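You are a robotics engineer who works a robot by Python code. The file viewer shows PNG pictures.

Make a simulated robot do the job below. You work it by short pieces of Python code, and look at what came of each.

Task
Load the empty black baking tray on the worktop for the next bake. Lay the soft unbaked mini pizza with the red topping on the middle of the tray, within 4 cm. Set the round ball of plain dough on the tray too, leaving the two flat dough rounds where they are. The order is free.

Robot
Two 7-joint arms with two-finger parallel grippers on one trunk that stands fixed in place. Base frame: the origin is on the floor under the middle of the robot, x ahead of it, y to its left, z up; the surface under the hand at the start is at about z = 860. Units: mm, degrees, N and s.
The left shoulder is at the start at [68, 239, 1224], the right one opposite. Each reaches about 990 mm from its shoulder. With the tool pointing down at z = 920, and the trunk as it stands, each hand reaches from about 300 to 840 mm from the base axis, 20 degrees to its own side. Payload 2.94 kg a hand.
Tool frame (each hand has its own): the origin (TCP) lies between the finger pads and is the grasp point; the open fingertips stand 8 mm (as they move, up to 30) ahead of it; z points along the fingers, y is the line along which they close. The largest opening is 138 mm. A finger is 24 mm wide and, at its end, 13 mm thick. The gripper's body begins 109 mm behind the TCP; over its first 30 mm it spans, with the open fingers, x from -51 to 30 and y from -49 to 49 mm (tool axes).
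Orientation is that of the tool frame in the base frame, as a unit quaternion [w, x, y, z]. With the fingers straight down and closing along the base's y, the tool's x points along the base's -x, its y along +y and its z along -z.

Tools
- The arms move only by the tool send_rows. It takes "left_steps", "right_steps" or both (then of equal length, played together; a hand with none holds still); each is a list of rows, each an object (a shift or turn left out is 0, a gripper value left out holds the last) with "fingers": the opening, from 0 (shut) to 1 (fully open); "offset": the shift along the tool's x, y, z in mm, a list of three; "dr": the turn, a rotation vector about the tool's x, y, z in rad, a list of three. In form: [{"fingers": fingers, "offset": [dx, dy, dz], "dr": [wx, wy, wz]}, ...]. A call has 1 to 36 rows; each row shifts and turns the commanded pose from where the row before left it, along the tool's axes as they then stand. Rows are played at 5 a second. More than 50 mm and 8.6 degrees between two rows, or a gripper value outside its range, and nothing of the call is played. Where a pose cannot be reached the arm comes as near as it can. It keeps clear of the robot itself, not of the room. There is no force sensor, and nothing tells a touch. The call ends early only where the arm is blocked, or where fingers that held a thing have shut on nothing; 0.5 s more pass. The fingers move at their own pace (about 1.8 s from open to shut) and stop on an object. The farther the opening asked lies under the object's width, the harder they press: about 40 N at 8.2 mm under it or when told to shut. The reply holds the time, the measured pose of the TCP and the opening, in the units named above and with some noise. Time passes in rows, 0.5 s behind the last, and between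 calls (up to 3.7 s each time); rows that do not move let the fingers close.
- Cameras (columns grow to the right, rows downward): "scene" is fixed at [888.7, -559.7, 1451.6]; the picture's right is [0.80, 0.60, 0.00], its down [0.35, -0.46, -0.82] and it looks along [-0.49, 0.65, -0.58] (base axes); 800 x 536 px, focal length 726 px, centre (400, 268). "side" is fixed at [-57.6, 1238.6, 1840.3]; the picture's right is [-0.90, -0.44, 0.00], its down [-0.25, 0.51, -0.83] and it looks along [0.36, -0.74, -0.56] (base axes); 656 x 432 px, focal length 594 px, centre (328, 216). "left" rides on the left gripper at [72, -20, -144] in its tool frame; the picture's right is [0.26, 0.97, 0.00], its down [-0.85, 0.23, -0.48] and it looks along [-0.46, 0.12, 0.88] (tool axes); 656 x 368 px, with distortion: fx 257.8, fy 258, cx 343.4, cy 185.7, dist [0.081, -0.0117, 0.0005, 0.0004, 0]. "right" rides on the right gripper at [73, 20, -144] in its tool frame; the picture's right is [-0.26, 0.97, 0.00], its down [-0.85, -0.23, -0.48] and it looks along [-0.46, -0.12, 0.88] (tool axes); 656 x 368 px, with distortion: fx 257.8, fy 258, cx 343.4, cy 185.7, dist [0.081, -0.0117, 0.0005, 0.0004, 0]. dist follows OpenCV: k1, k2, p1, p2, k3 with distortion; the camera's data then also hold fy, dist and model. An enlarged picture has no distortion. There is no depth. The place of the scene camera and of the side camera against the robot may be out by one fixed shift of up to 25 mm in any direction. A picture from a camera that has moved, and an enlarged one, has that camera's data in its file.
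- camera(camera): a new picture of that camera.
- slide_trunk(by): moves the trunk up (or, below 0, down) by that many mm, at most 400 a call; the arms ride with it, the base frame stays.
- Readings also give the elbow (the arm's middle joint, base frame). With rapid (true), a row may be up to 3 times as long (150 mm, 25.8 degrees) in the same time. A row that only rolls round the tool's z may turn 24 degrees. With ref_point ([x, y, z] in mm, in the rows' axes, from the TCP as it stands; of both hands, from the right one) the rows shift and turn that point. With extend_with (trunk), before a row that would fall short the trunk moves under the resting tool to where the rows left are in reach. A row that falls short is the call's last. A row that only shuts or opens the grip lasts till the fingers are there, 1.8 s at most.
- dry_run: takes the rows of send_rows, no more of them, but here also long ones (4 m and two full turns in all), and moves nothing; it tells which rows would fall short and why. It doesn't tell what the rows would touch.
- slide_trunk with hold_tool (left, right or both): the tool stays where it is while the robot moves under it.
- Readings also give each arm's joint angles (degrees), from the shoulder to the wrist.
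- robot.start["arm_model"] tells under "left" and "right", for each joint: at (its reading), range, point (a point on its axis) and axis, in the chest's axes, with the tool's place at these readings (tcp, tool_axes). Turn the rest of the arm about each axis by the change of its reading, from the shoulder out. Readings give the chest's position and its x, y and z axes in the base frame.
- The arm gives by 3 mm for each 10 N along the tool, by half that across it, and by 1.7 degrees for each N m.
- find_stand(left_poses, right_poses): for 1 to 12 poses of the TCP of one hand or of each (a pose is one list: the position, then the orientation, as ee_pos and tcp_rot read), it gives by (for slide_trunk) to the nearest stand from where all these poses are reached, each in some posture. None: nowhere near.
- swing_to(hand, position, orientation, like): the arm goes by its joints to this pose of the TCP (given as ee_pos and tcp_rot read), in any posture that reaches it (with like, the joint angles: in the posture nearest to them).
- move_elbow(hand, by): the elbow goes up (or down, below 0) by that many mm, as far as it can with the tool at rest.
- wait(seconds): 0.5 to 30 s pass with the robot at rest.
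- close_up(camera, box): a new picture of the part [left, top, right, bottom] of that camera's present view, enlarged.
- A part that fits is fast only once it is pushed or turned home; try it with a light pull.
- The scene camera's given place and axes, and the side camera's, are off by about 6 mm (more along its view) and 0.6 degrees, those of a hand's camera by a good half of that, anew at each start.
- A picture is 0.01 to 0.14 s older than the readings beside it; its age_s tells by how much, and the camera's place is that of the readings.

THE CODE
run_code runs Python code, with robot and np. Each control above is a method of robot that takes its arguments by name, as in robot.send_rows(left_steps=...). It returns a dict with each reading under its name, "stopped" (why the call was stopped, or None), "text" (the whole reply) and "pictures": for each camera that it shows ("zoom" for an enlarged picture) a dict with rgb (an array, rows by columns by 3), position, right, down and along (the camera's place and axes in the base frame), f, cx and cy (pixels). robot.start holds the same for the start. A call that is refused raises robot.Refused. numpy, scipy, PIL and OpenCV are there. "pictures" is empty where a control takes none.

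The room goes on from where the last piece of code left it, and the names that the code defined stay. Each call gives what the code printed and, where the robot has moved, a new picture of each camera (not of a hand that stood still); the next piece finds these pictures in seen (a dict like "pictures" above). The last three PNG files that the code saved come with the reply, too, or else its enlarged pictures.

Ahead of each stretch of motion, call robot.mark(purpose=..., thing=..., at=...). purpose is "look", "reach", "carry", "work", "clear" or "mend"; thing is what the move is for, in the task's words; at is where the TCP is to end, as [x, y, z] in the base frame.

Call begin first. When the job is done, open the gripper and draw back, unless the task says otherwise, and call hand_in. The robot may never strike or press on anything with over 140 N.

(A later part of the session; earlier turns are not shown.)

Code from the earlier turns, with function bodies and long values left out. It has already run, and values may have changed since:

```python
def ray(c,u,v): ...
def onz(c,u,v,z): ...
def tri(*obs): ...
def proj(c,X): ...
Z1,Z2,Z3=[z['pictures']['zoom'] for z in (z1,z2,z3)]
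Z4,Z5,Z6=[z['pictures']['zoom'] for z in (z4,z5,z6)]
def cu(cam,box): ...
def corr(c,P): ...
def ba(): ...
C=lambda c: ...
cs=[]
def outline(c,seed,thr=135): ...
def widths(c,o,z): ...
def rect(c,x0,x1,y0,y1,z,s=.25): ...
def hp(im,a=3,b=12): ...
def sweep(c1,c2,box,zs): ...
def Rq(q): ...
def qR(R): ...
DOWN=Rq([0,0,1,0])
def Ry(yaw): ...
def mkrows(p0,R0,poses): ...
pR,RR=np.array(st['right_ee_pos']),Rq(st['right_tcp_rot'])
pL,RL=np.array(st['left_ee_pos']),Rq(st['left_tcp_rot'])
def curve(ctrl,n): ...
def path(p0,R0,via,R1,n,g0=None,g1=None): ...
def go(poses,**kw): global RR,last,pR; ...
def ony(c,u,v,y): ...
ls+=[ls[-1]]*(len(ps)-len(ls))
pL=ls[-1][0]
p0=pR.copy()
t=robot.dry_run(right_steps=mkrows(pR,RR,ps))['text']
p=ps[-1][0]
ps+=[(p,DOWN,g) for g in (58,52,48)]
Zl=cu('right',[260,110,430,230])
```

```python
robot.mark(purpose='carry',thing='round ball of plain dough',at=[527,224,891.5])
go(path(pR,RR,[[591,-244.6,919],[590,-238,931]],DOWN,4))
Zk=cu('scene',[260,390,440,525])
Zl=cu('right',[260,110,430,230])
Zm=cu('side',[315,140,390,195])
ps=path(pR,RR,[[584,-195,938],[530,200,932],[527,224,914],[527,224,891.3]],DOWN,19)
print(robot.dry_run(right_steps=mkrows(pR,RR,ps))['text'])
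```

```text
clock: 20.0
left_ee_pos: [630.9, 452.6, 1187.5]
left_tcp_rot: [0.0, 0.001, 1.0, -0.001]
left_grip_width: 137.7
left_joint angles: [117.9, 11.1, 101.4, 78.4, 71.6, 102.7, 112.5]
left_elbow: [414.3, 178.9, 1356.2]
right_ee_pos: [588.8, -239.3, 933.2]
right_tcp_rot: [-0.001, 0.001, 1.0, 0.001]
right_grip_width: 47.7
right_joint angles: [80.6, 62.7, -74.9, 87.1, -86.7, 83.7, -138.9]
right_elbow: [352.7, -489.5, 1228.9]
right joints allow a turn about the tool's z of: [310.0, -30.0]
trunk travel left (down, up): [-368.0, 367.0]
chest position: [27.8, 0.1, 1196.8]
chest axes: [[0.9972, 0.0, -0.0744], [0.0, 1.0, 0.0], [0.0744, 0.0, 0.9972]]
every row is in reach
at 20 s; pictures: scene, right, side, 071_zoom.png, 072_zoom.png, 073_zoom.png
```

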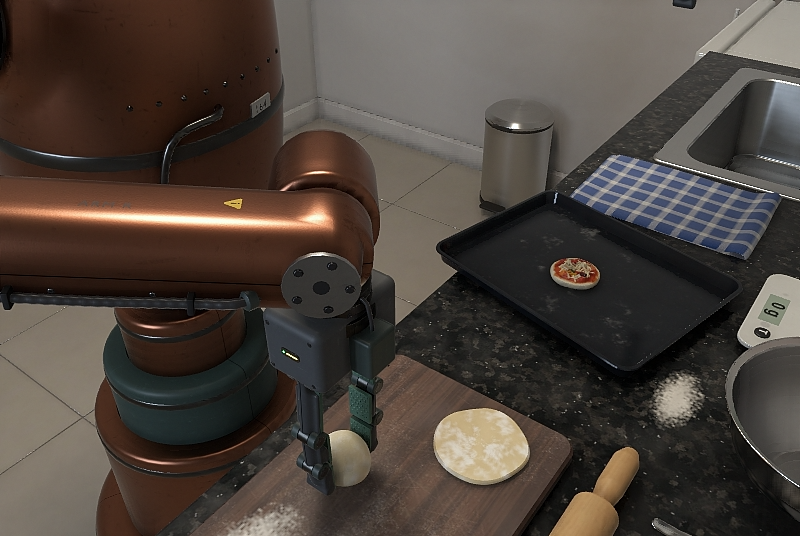

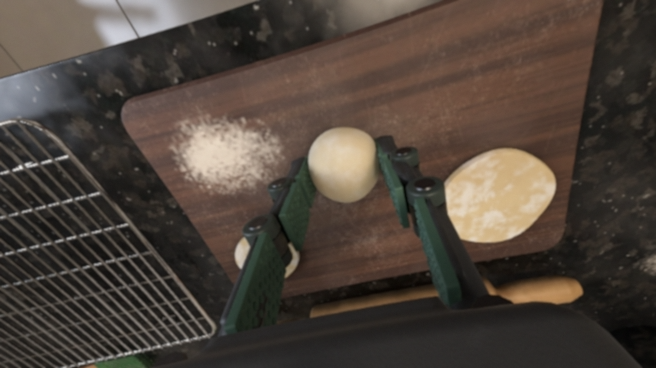

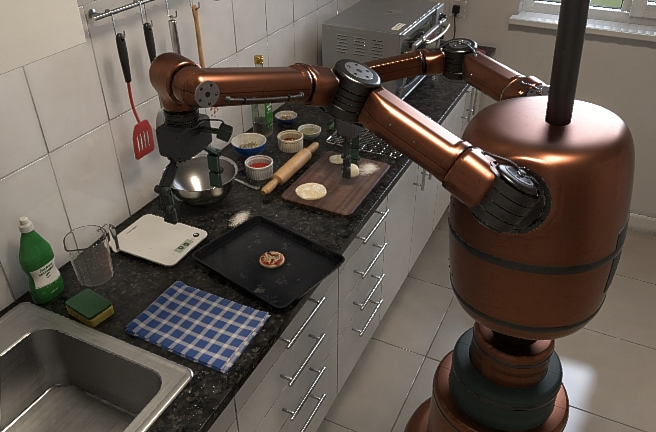

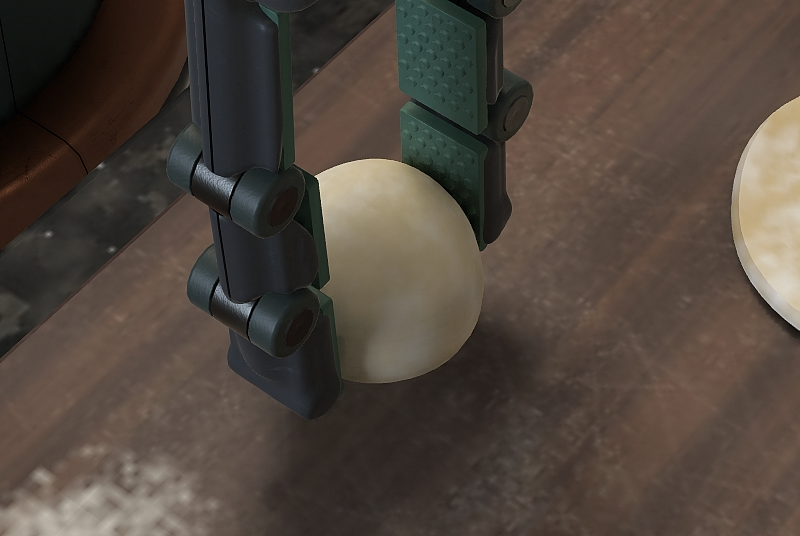

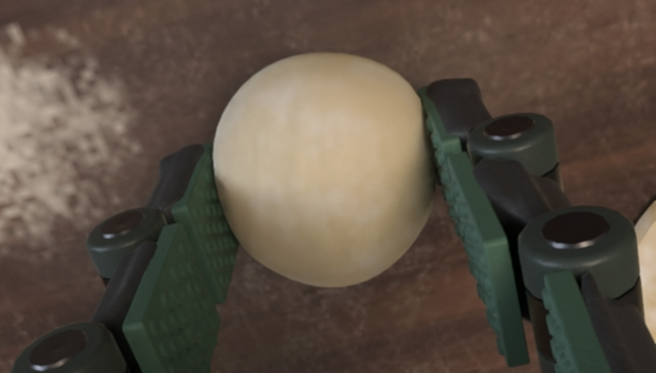

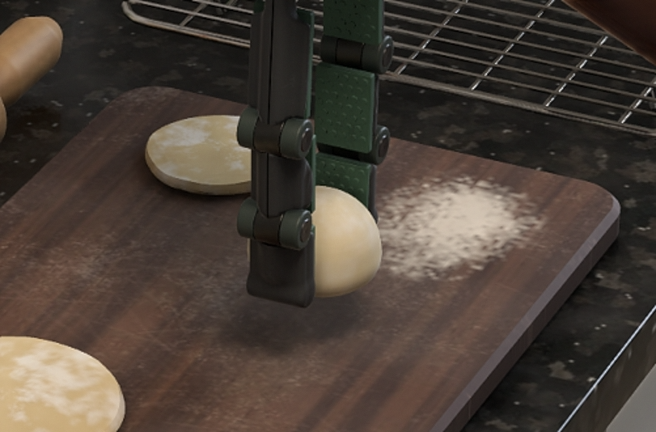

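```python
ps=path(pR,RR,[[584,-195,938],[530,200,932],[527,224,914],[527,224,892]],DOWN,18)
robot.mark(purpose='carry',thing='round ball of plain dough',at=[527,224,892])
go(ps)
Zk=cu('scene',[470,195,610,300])
Zl=cu('right',[260,110,430,230])
Zm=cu('side',[250,235,330,295])
```

```text
clock: 24.0
left_ee_pos: [632.0, 454.0, 1186.6]
left_tcp_rot: [0.0, 0.001, 1.0, -0.001]
left_grip_width: 137.7
left_joint angles: [117.9, 11.2, 101.4, 78.3, 71.5, 102.8, 112.5]
left_elbow: [414.3, 178.9, 1356.2]
right_ee_pos: [526.8, 224.9, 892.7]
right_tcp_rot: [0.0, 0.0, 1.0, 0.0]
right_grip_width: 47.7
right_joint angles: [95.5, 1.4, -78.6, 49.3, -89.2, 83.5, -113.6]
right_elbow: [418.9, -102.6, 1189.4]
right joints allow a turn about the tool's z of: [280.0, -50.0]
trunk travel left (down, up): [-368.0, 367.0]
chest position: [27.0, 0.1, 1196.4]
chest axes: [[0.9972, 0.0, -0.0747], [0.0, 1.0, -0.0003], [0.0747, 0.0003, 0.9972]]
at 24 s; pictures: scene, right, side, 077_zoom.png, 078_zoom.png, 079_zoom.png
```

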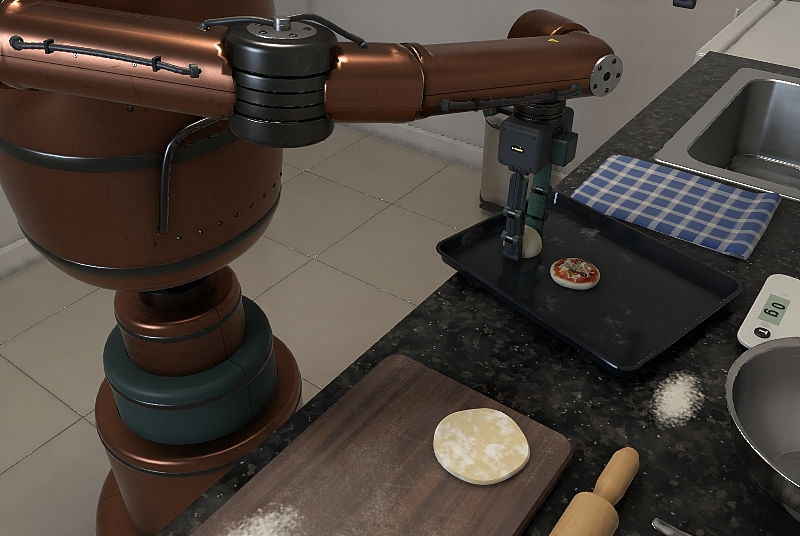

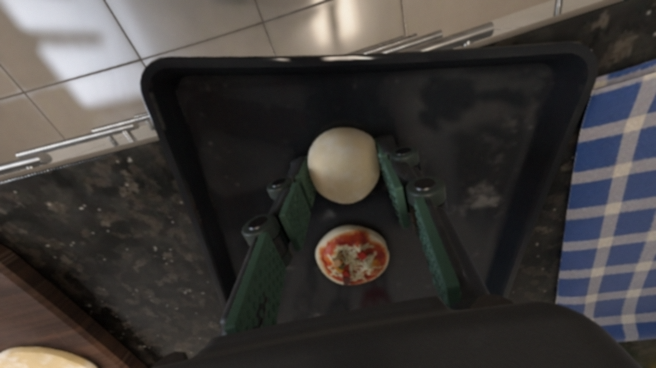

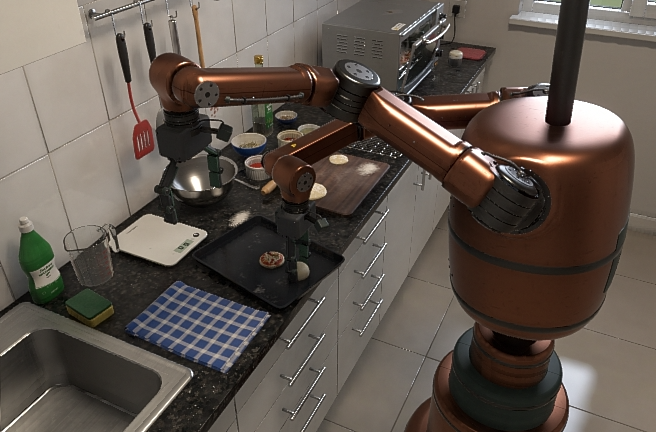

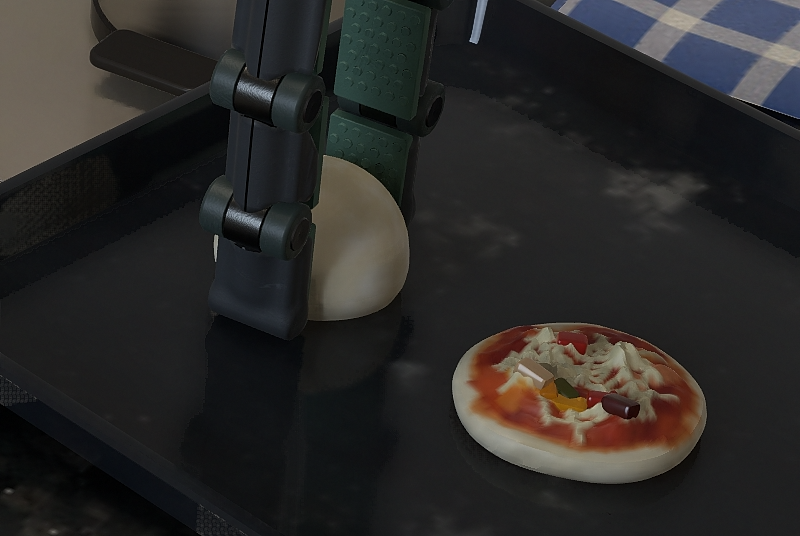

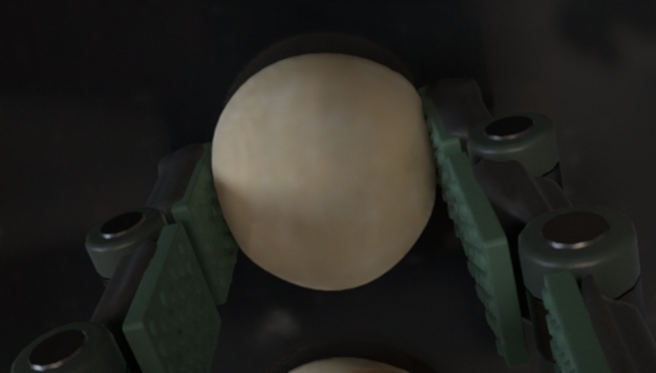

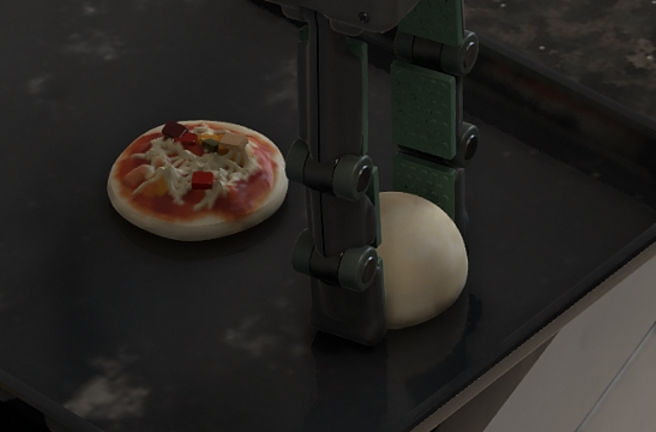

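```python
p0=pR.copy()
ps=[(p0,DOWN,57),(p0,DOWN,68),(p0,DOWN,80)]+path(pR,RR,[[527,224,945],[524,175,985],[520,20,1040]],DOWN,12,80,138)
t=robot.dry_run(right_steps=mkrows(pR,RR,ps))['text'];print(t)
if 'every row' in t:
    robot.mark(purpose='clear',thing='round ball of plain dough',at=[520,20,1040])
    go(ps)
    F5=cu('scene',[420,170,760,390])
    F6=cu('side',[185,205,355,315])
    F3=cu('side',[270,140,400,225])
```

```text
every row is in reach
clock: 28.1
left_ee_pos: [632.1, 453.8, 1186.6]
left_tcp_rot: [0.0, 0.001, 1.0, -0.001]
left_grip_width: 137.7
left_joint angles: [117.9, 11.2, 101.4, 78.3, 71.5, 102.8, 112.5]
left_elbow: [414.3, 178.9, 1356.2]
right_ee_pos: [521.4, 21.2, 1041.3]
right_tcp_rot: [0.0, -0.001, 1.0, 0.002]
right_grip_width: 137.2
right_joint angles: [97.1, 36.3, -71.0, 85.8, -82.3, 93.9, -110.1]
right_elbow: [434.9, -314.7, 1271.3]
right joints allow a turn about the tool's z of: [320.0, -60.0]
trunk travel left (down, up): [-368.0, 367.0]
chest position: [27.1, -0.2, 1196.4]
chest axes: [[0.9972, 0.0, -0.0748], [0.0, 1.0, -0.0001], [0.0748, 0.0001, 0.9972]]
at 28 s; pictures: scene, right, side, 083_zoom.png, 084_zoom.png, 085_zoom.png
```

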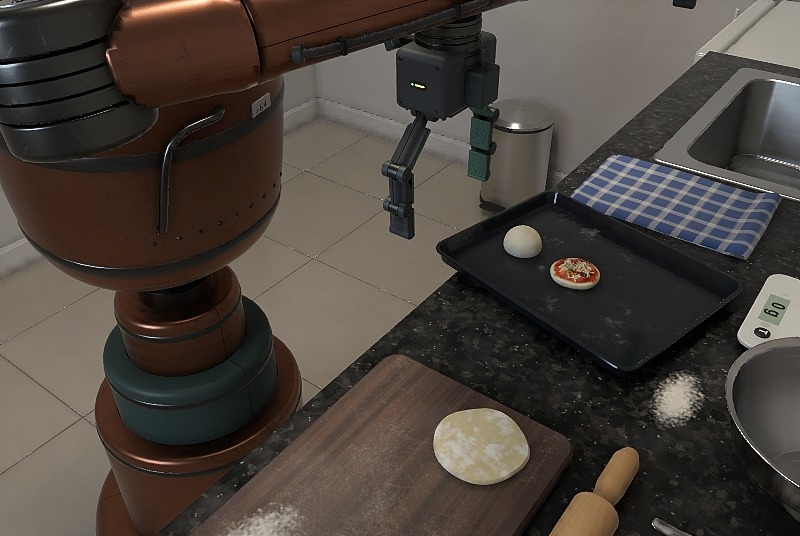

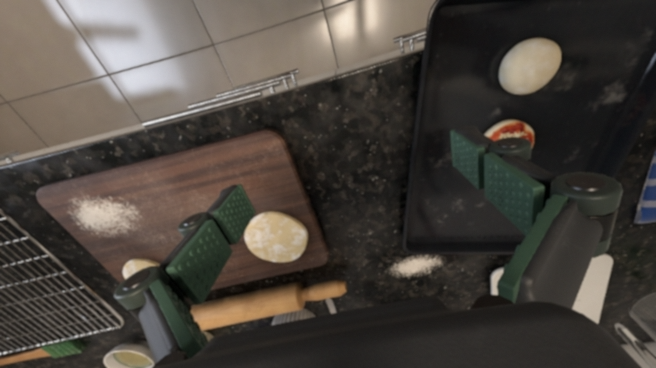

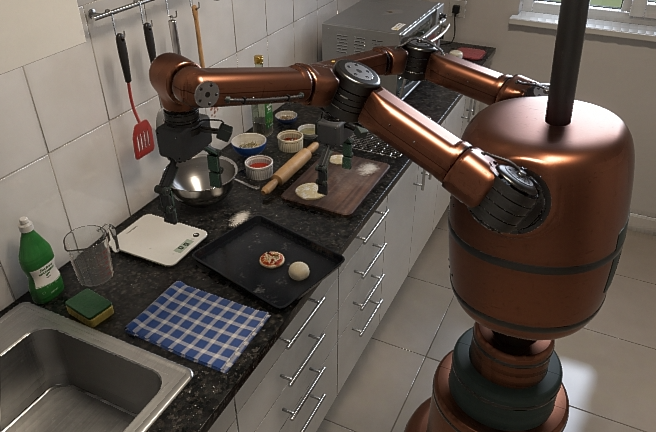

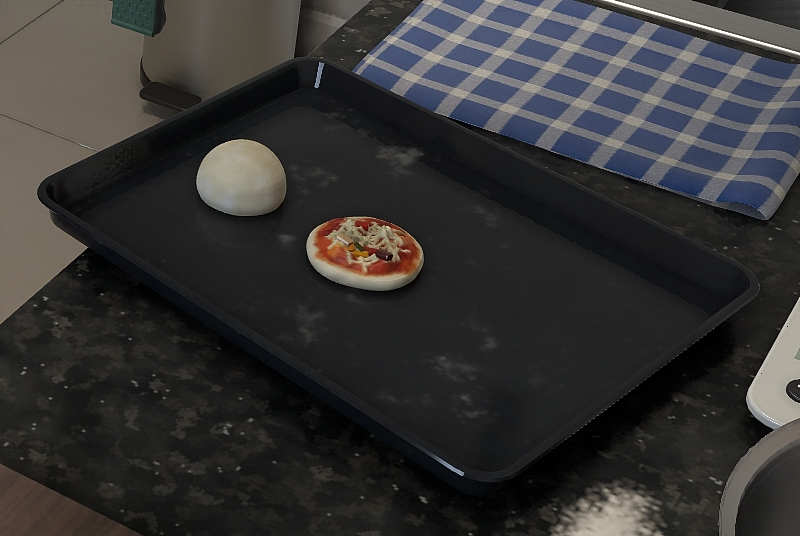

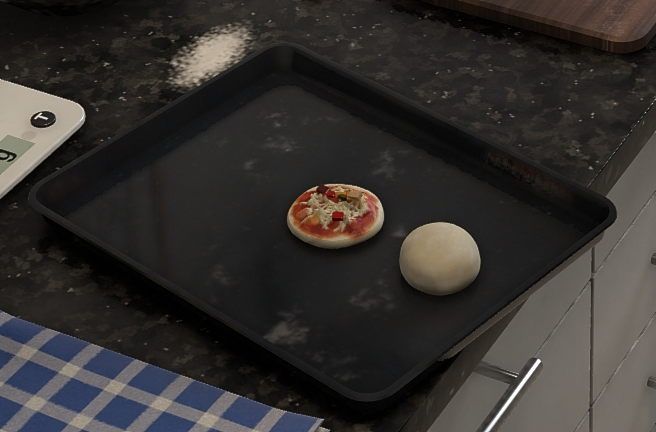

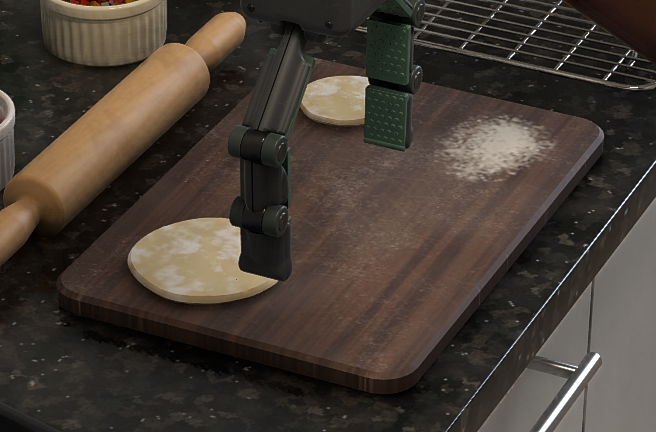

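```python
pz=tri((C(F5),365,254),(C(F6),335.5,216));bl=tri((C(F5),241,177),(C(F6),440,258))
print(pz,bl,np.linalg.norm(pz[0][:2]-np.mean(cs,0)[:2]),np.linalg.norm(pz[0][:2]-bl[0][:2])-32.5-27.5)
```

```text
(array([614.5, 208.3, 865.1]), [0.1, 0.1]) (array([524.7, 225. , 873.4]), [0.2, 0.2]) 9.8000318877033 31.339640901417994
at 28 s; pictures: none, as the robot has not moved
```

Request:
hand_in()

```text
Handed in.
```

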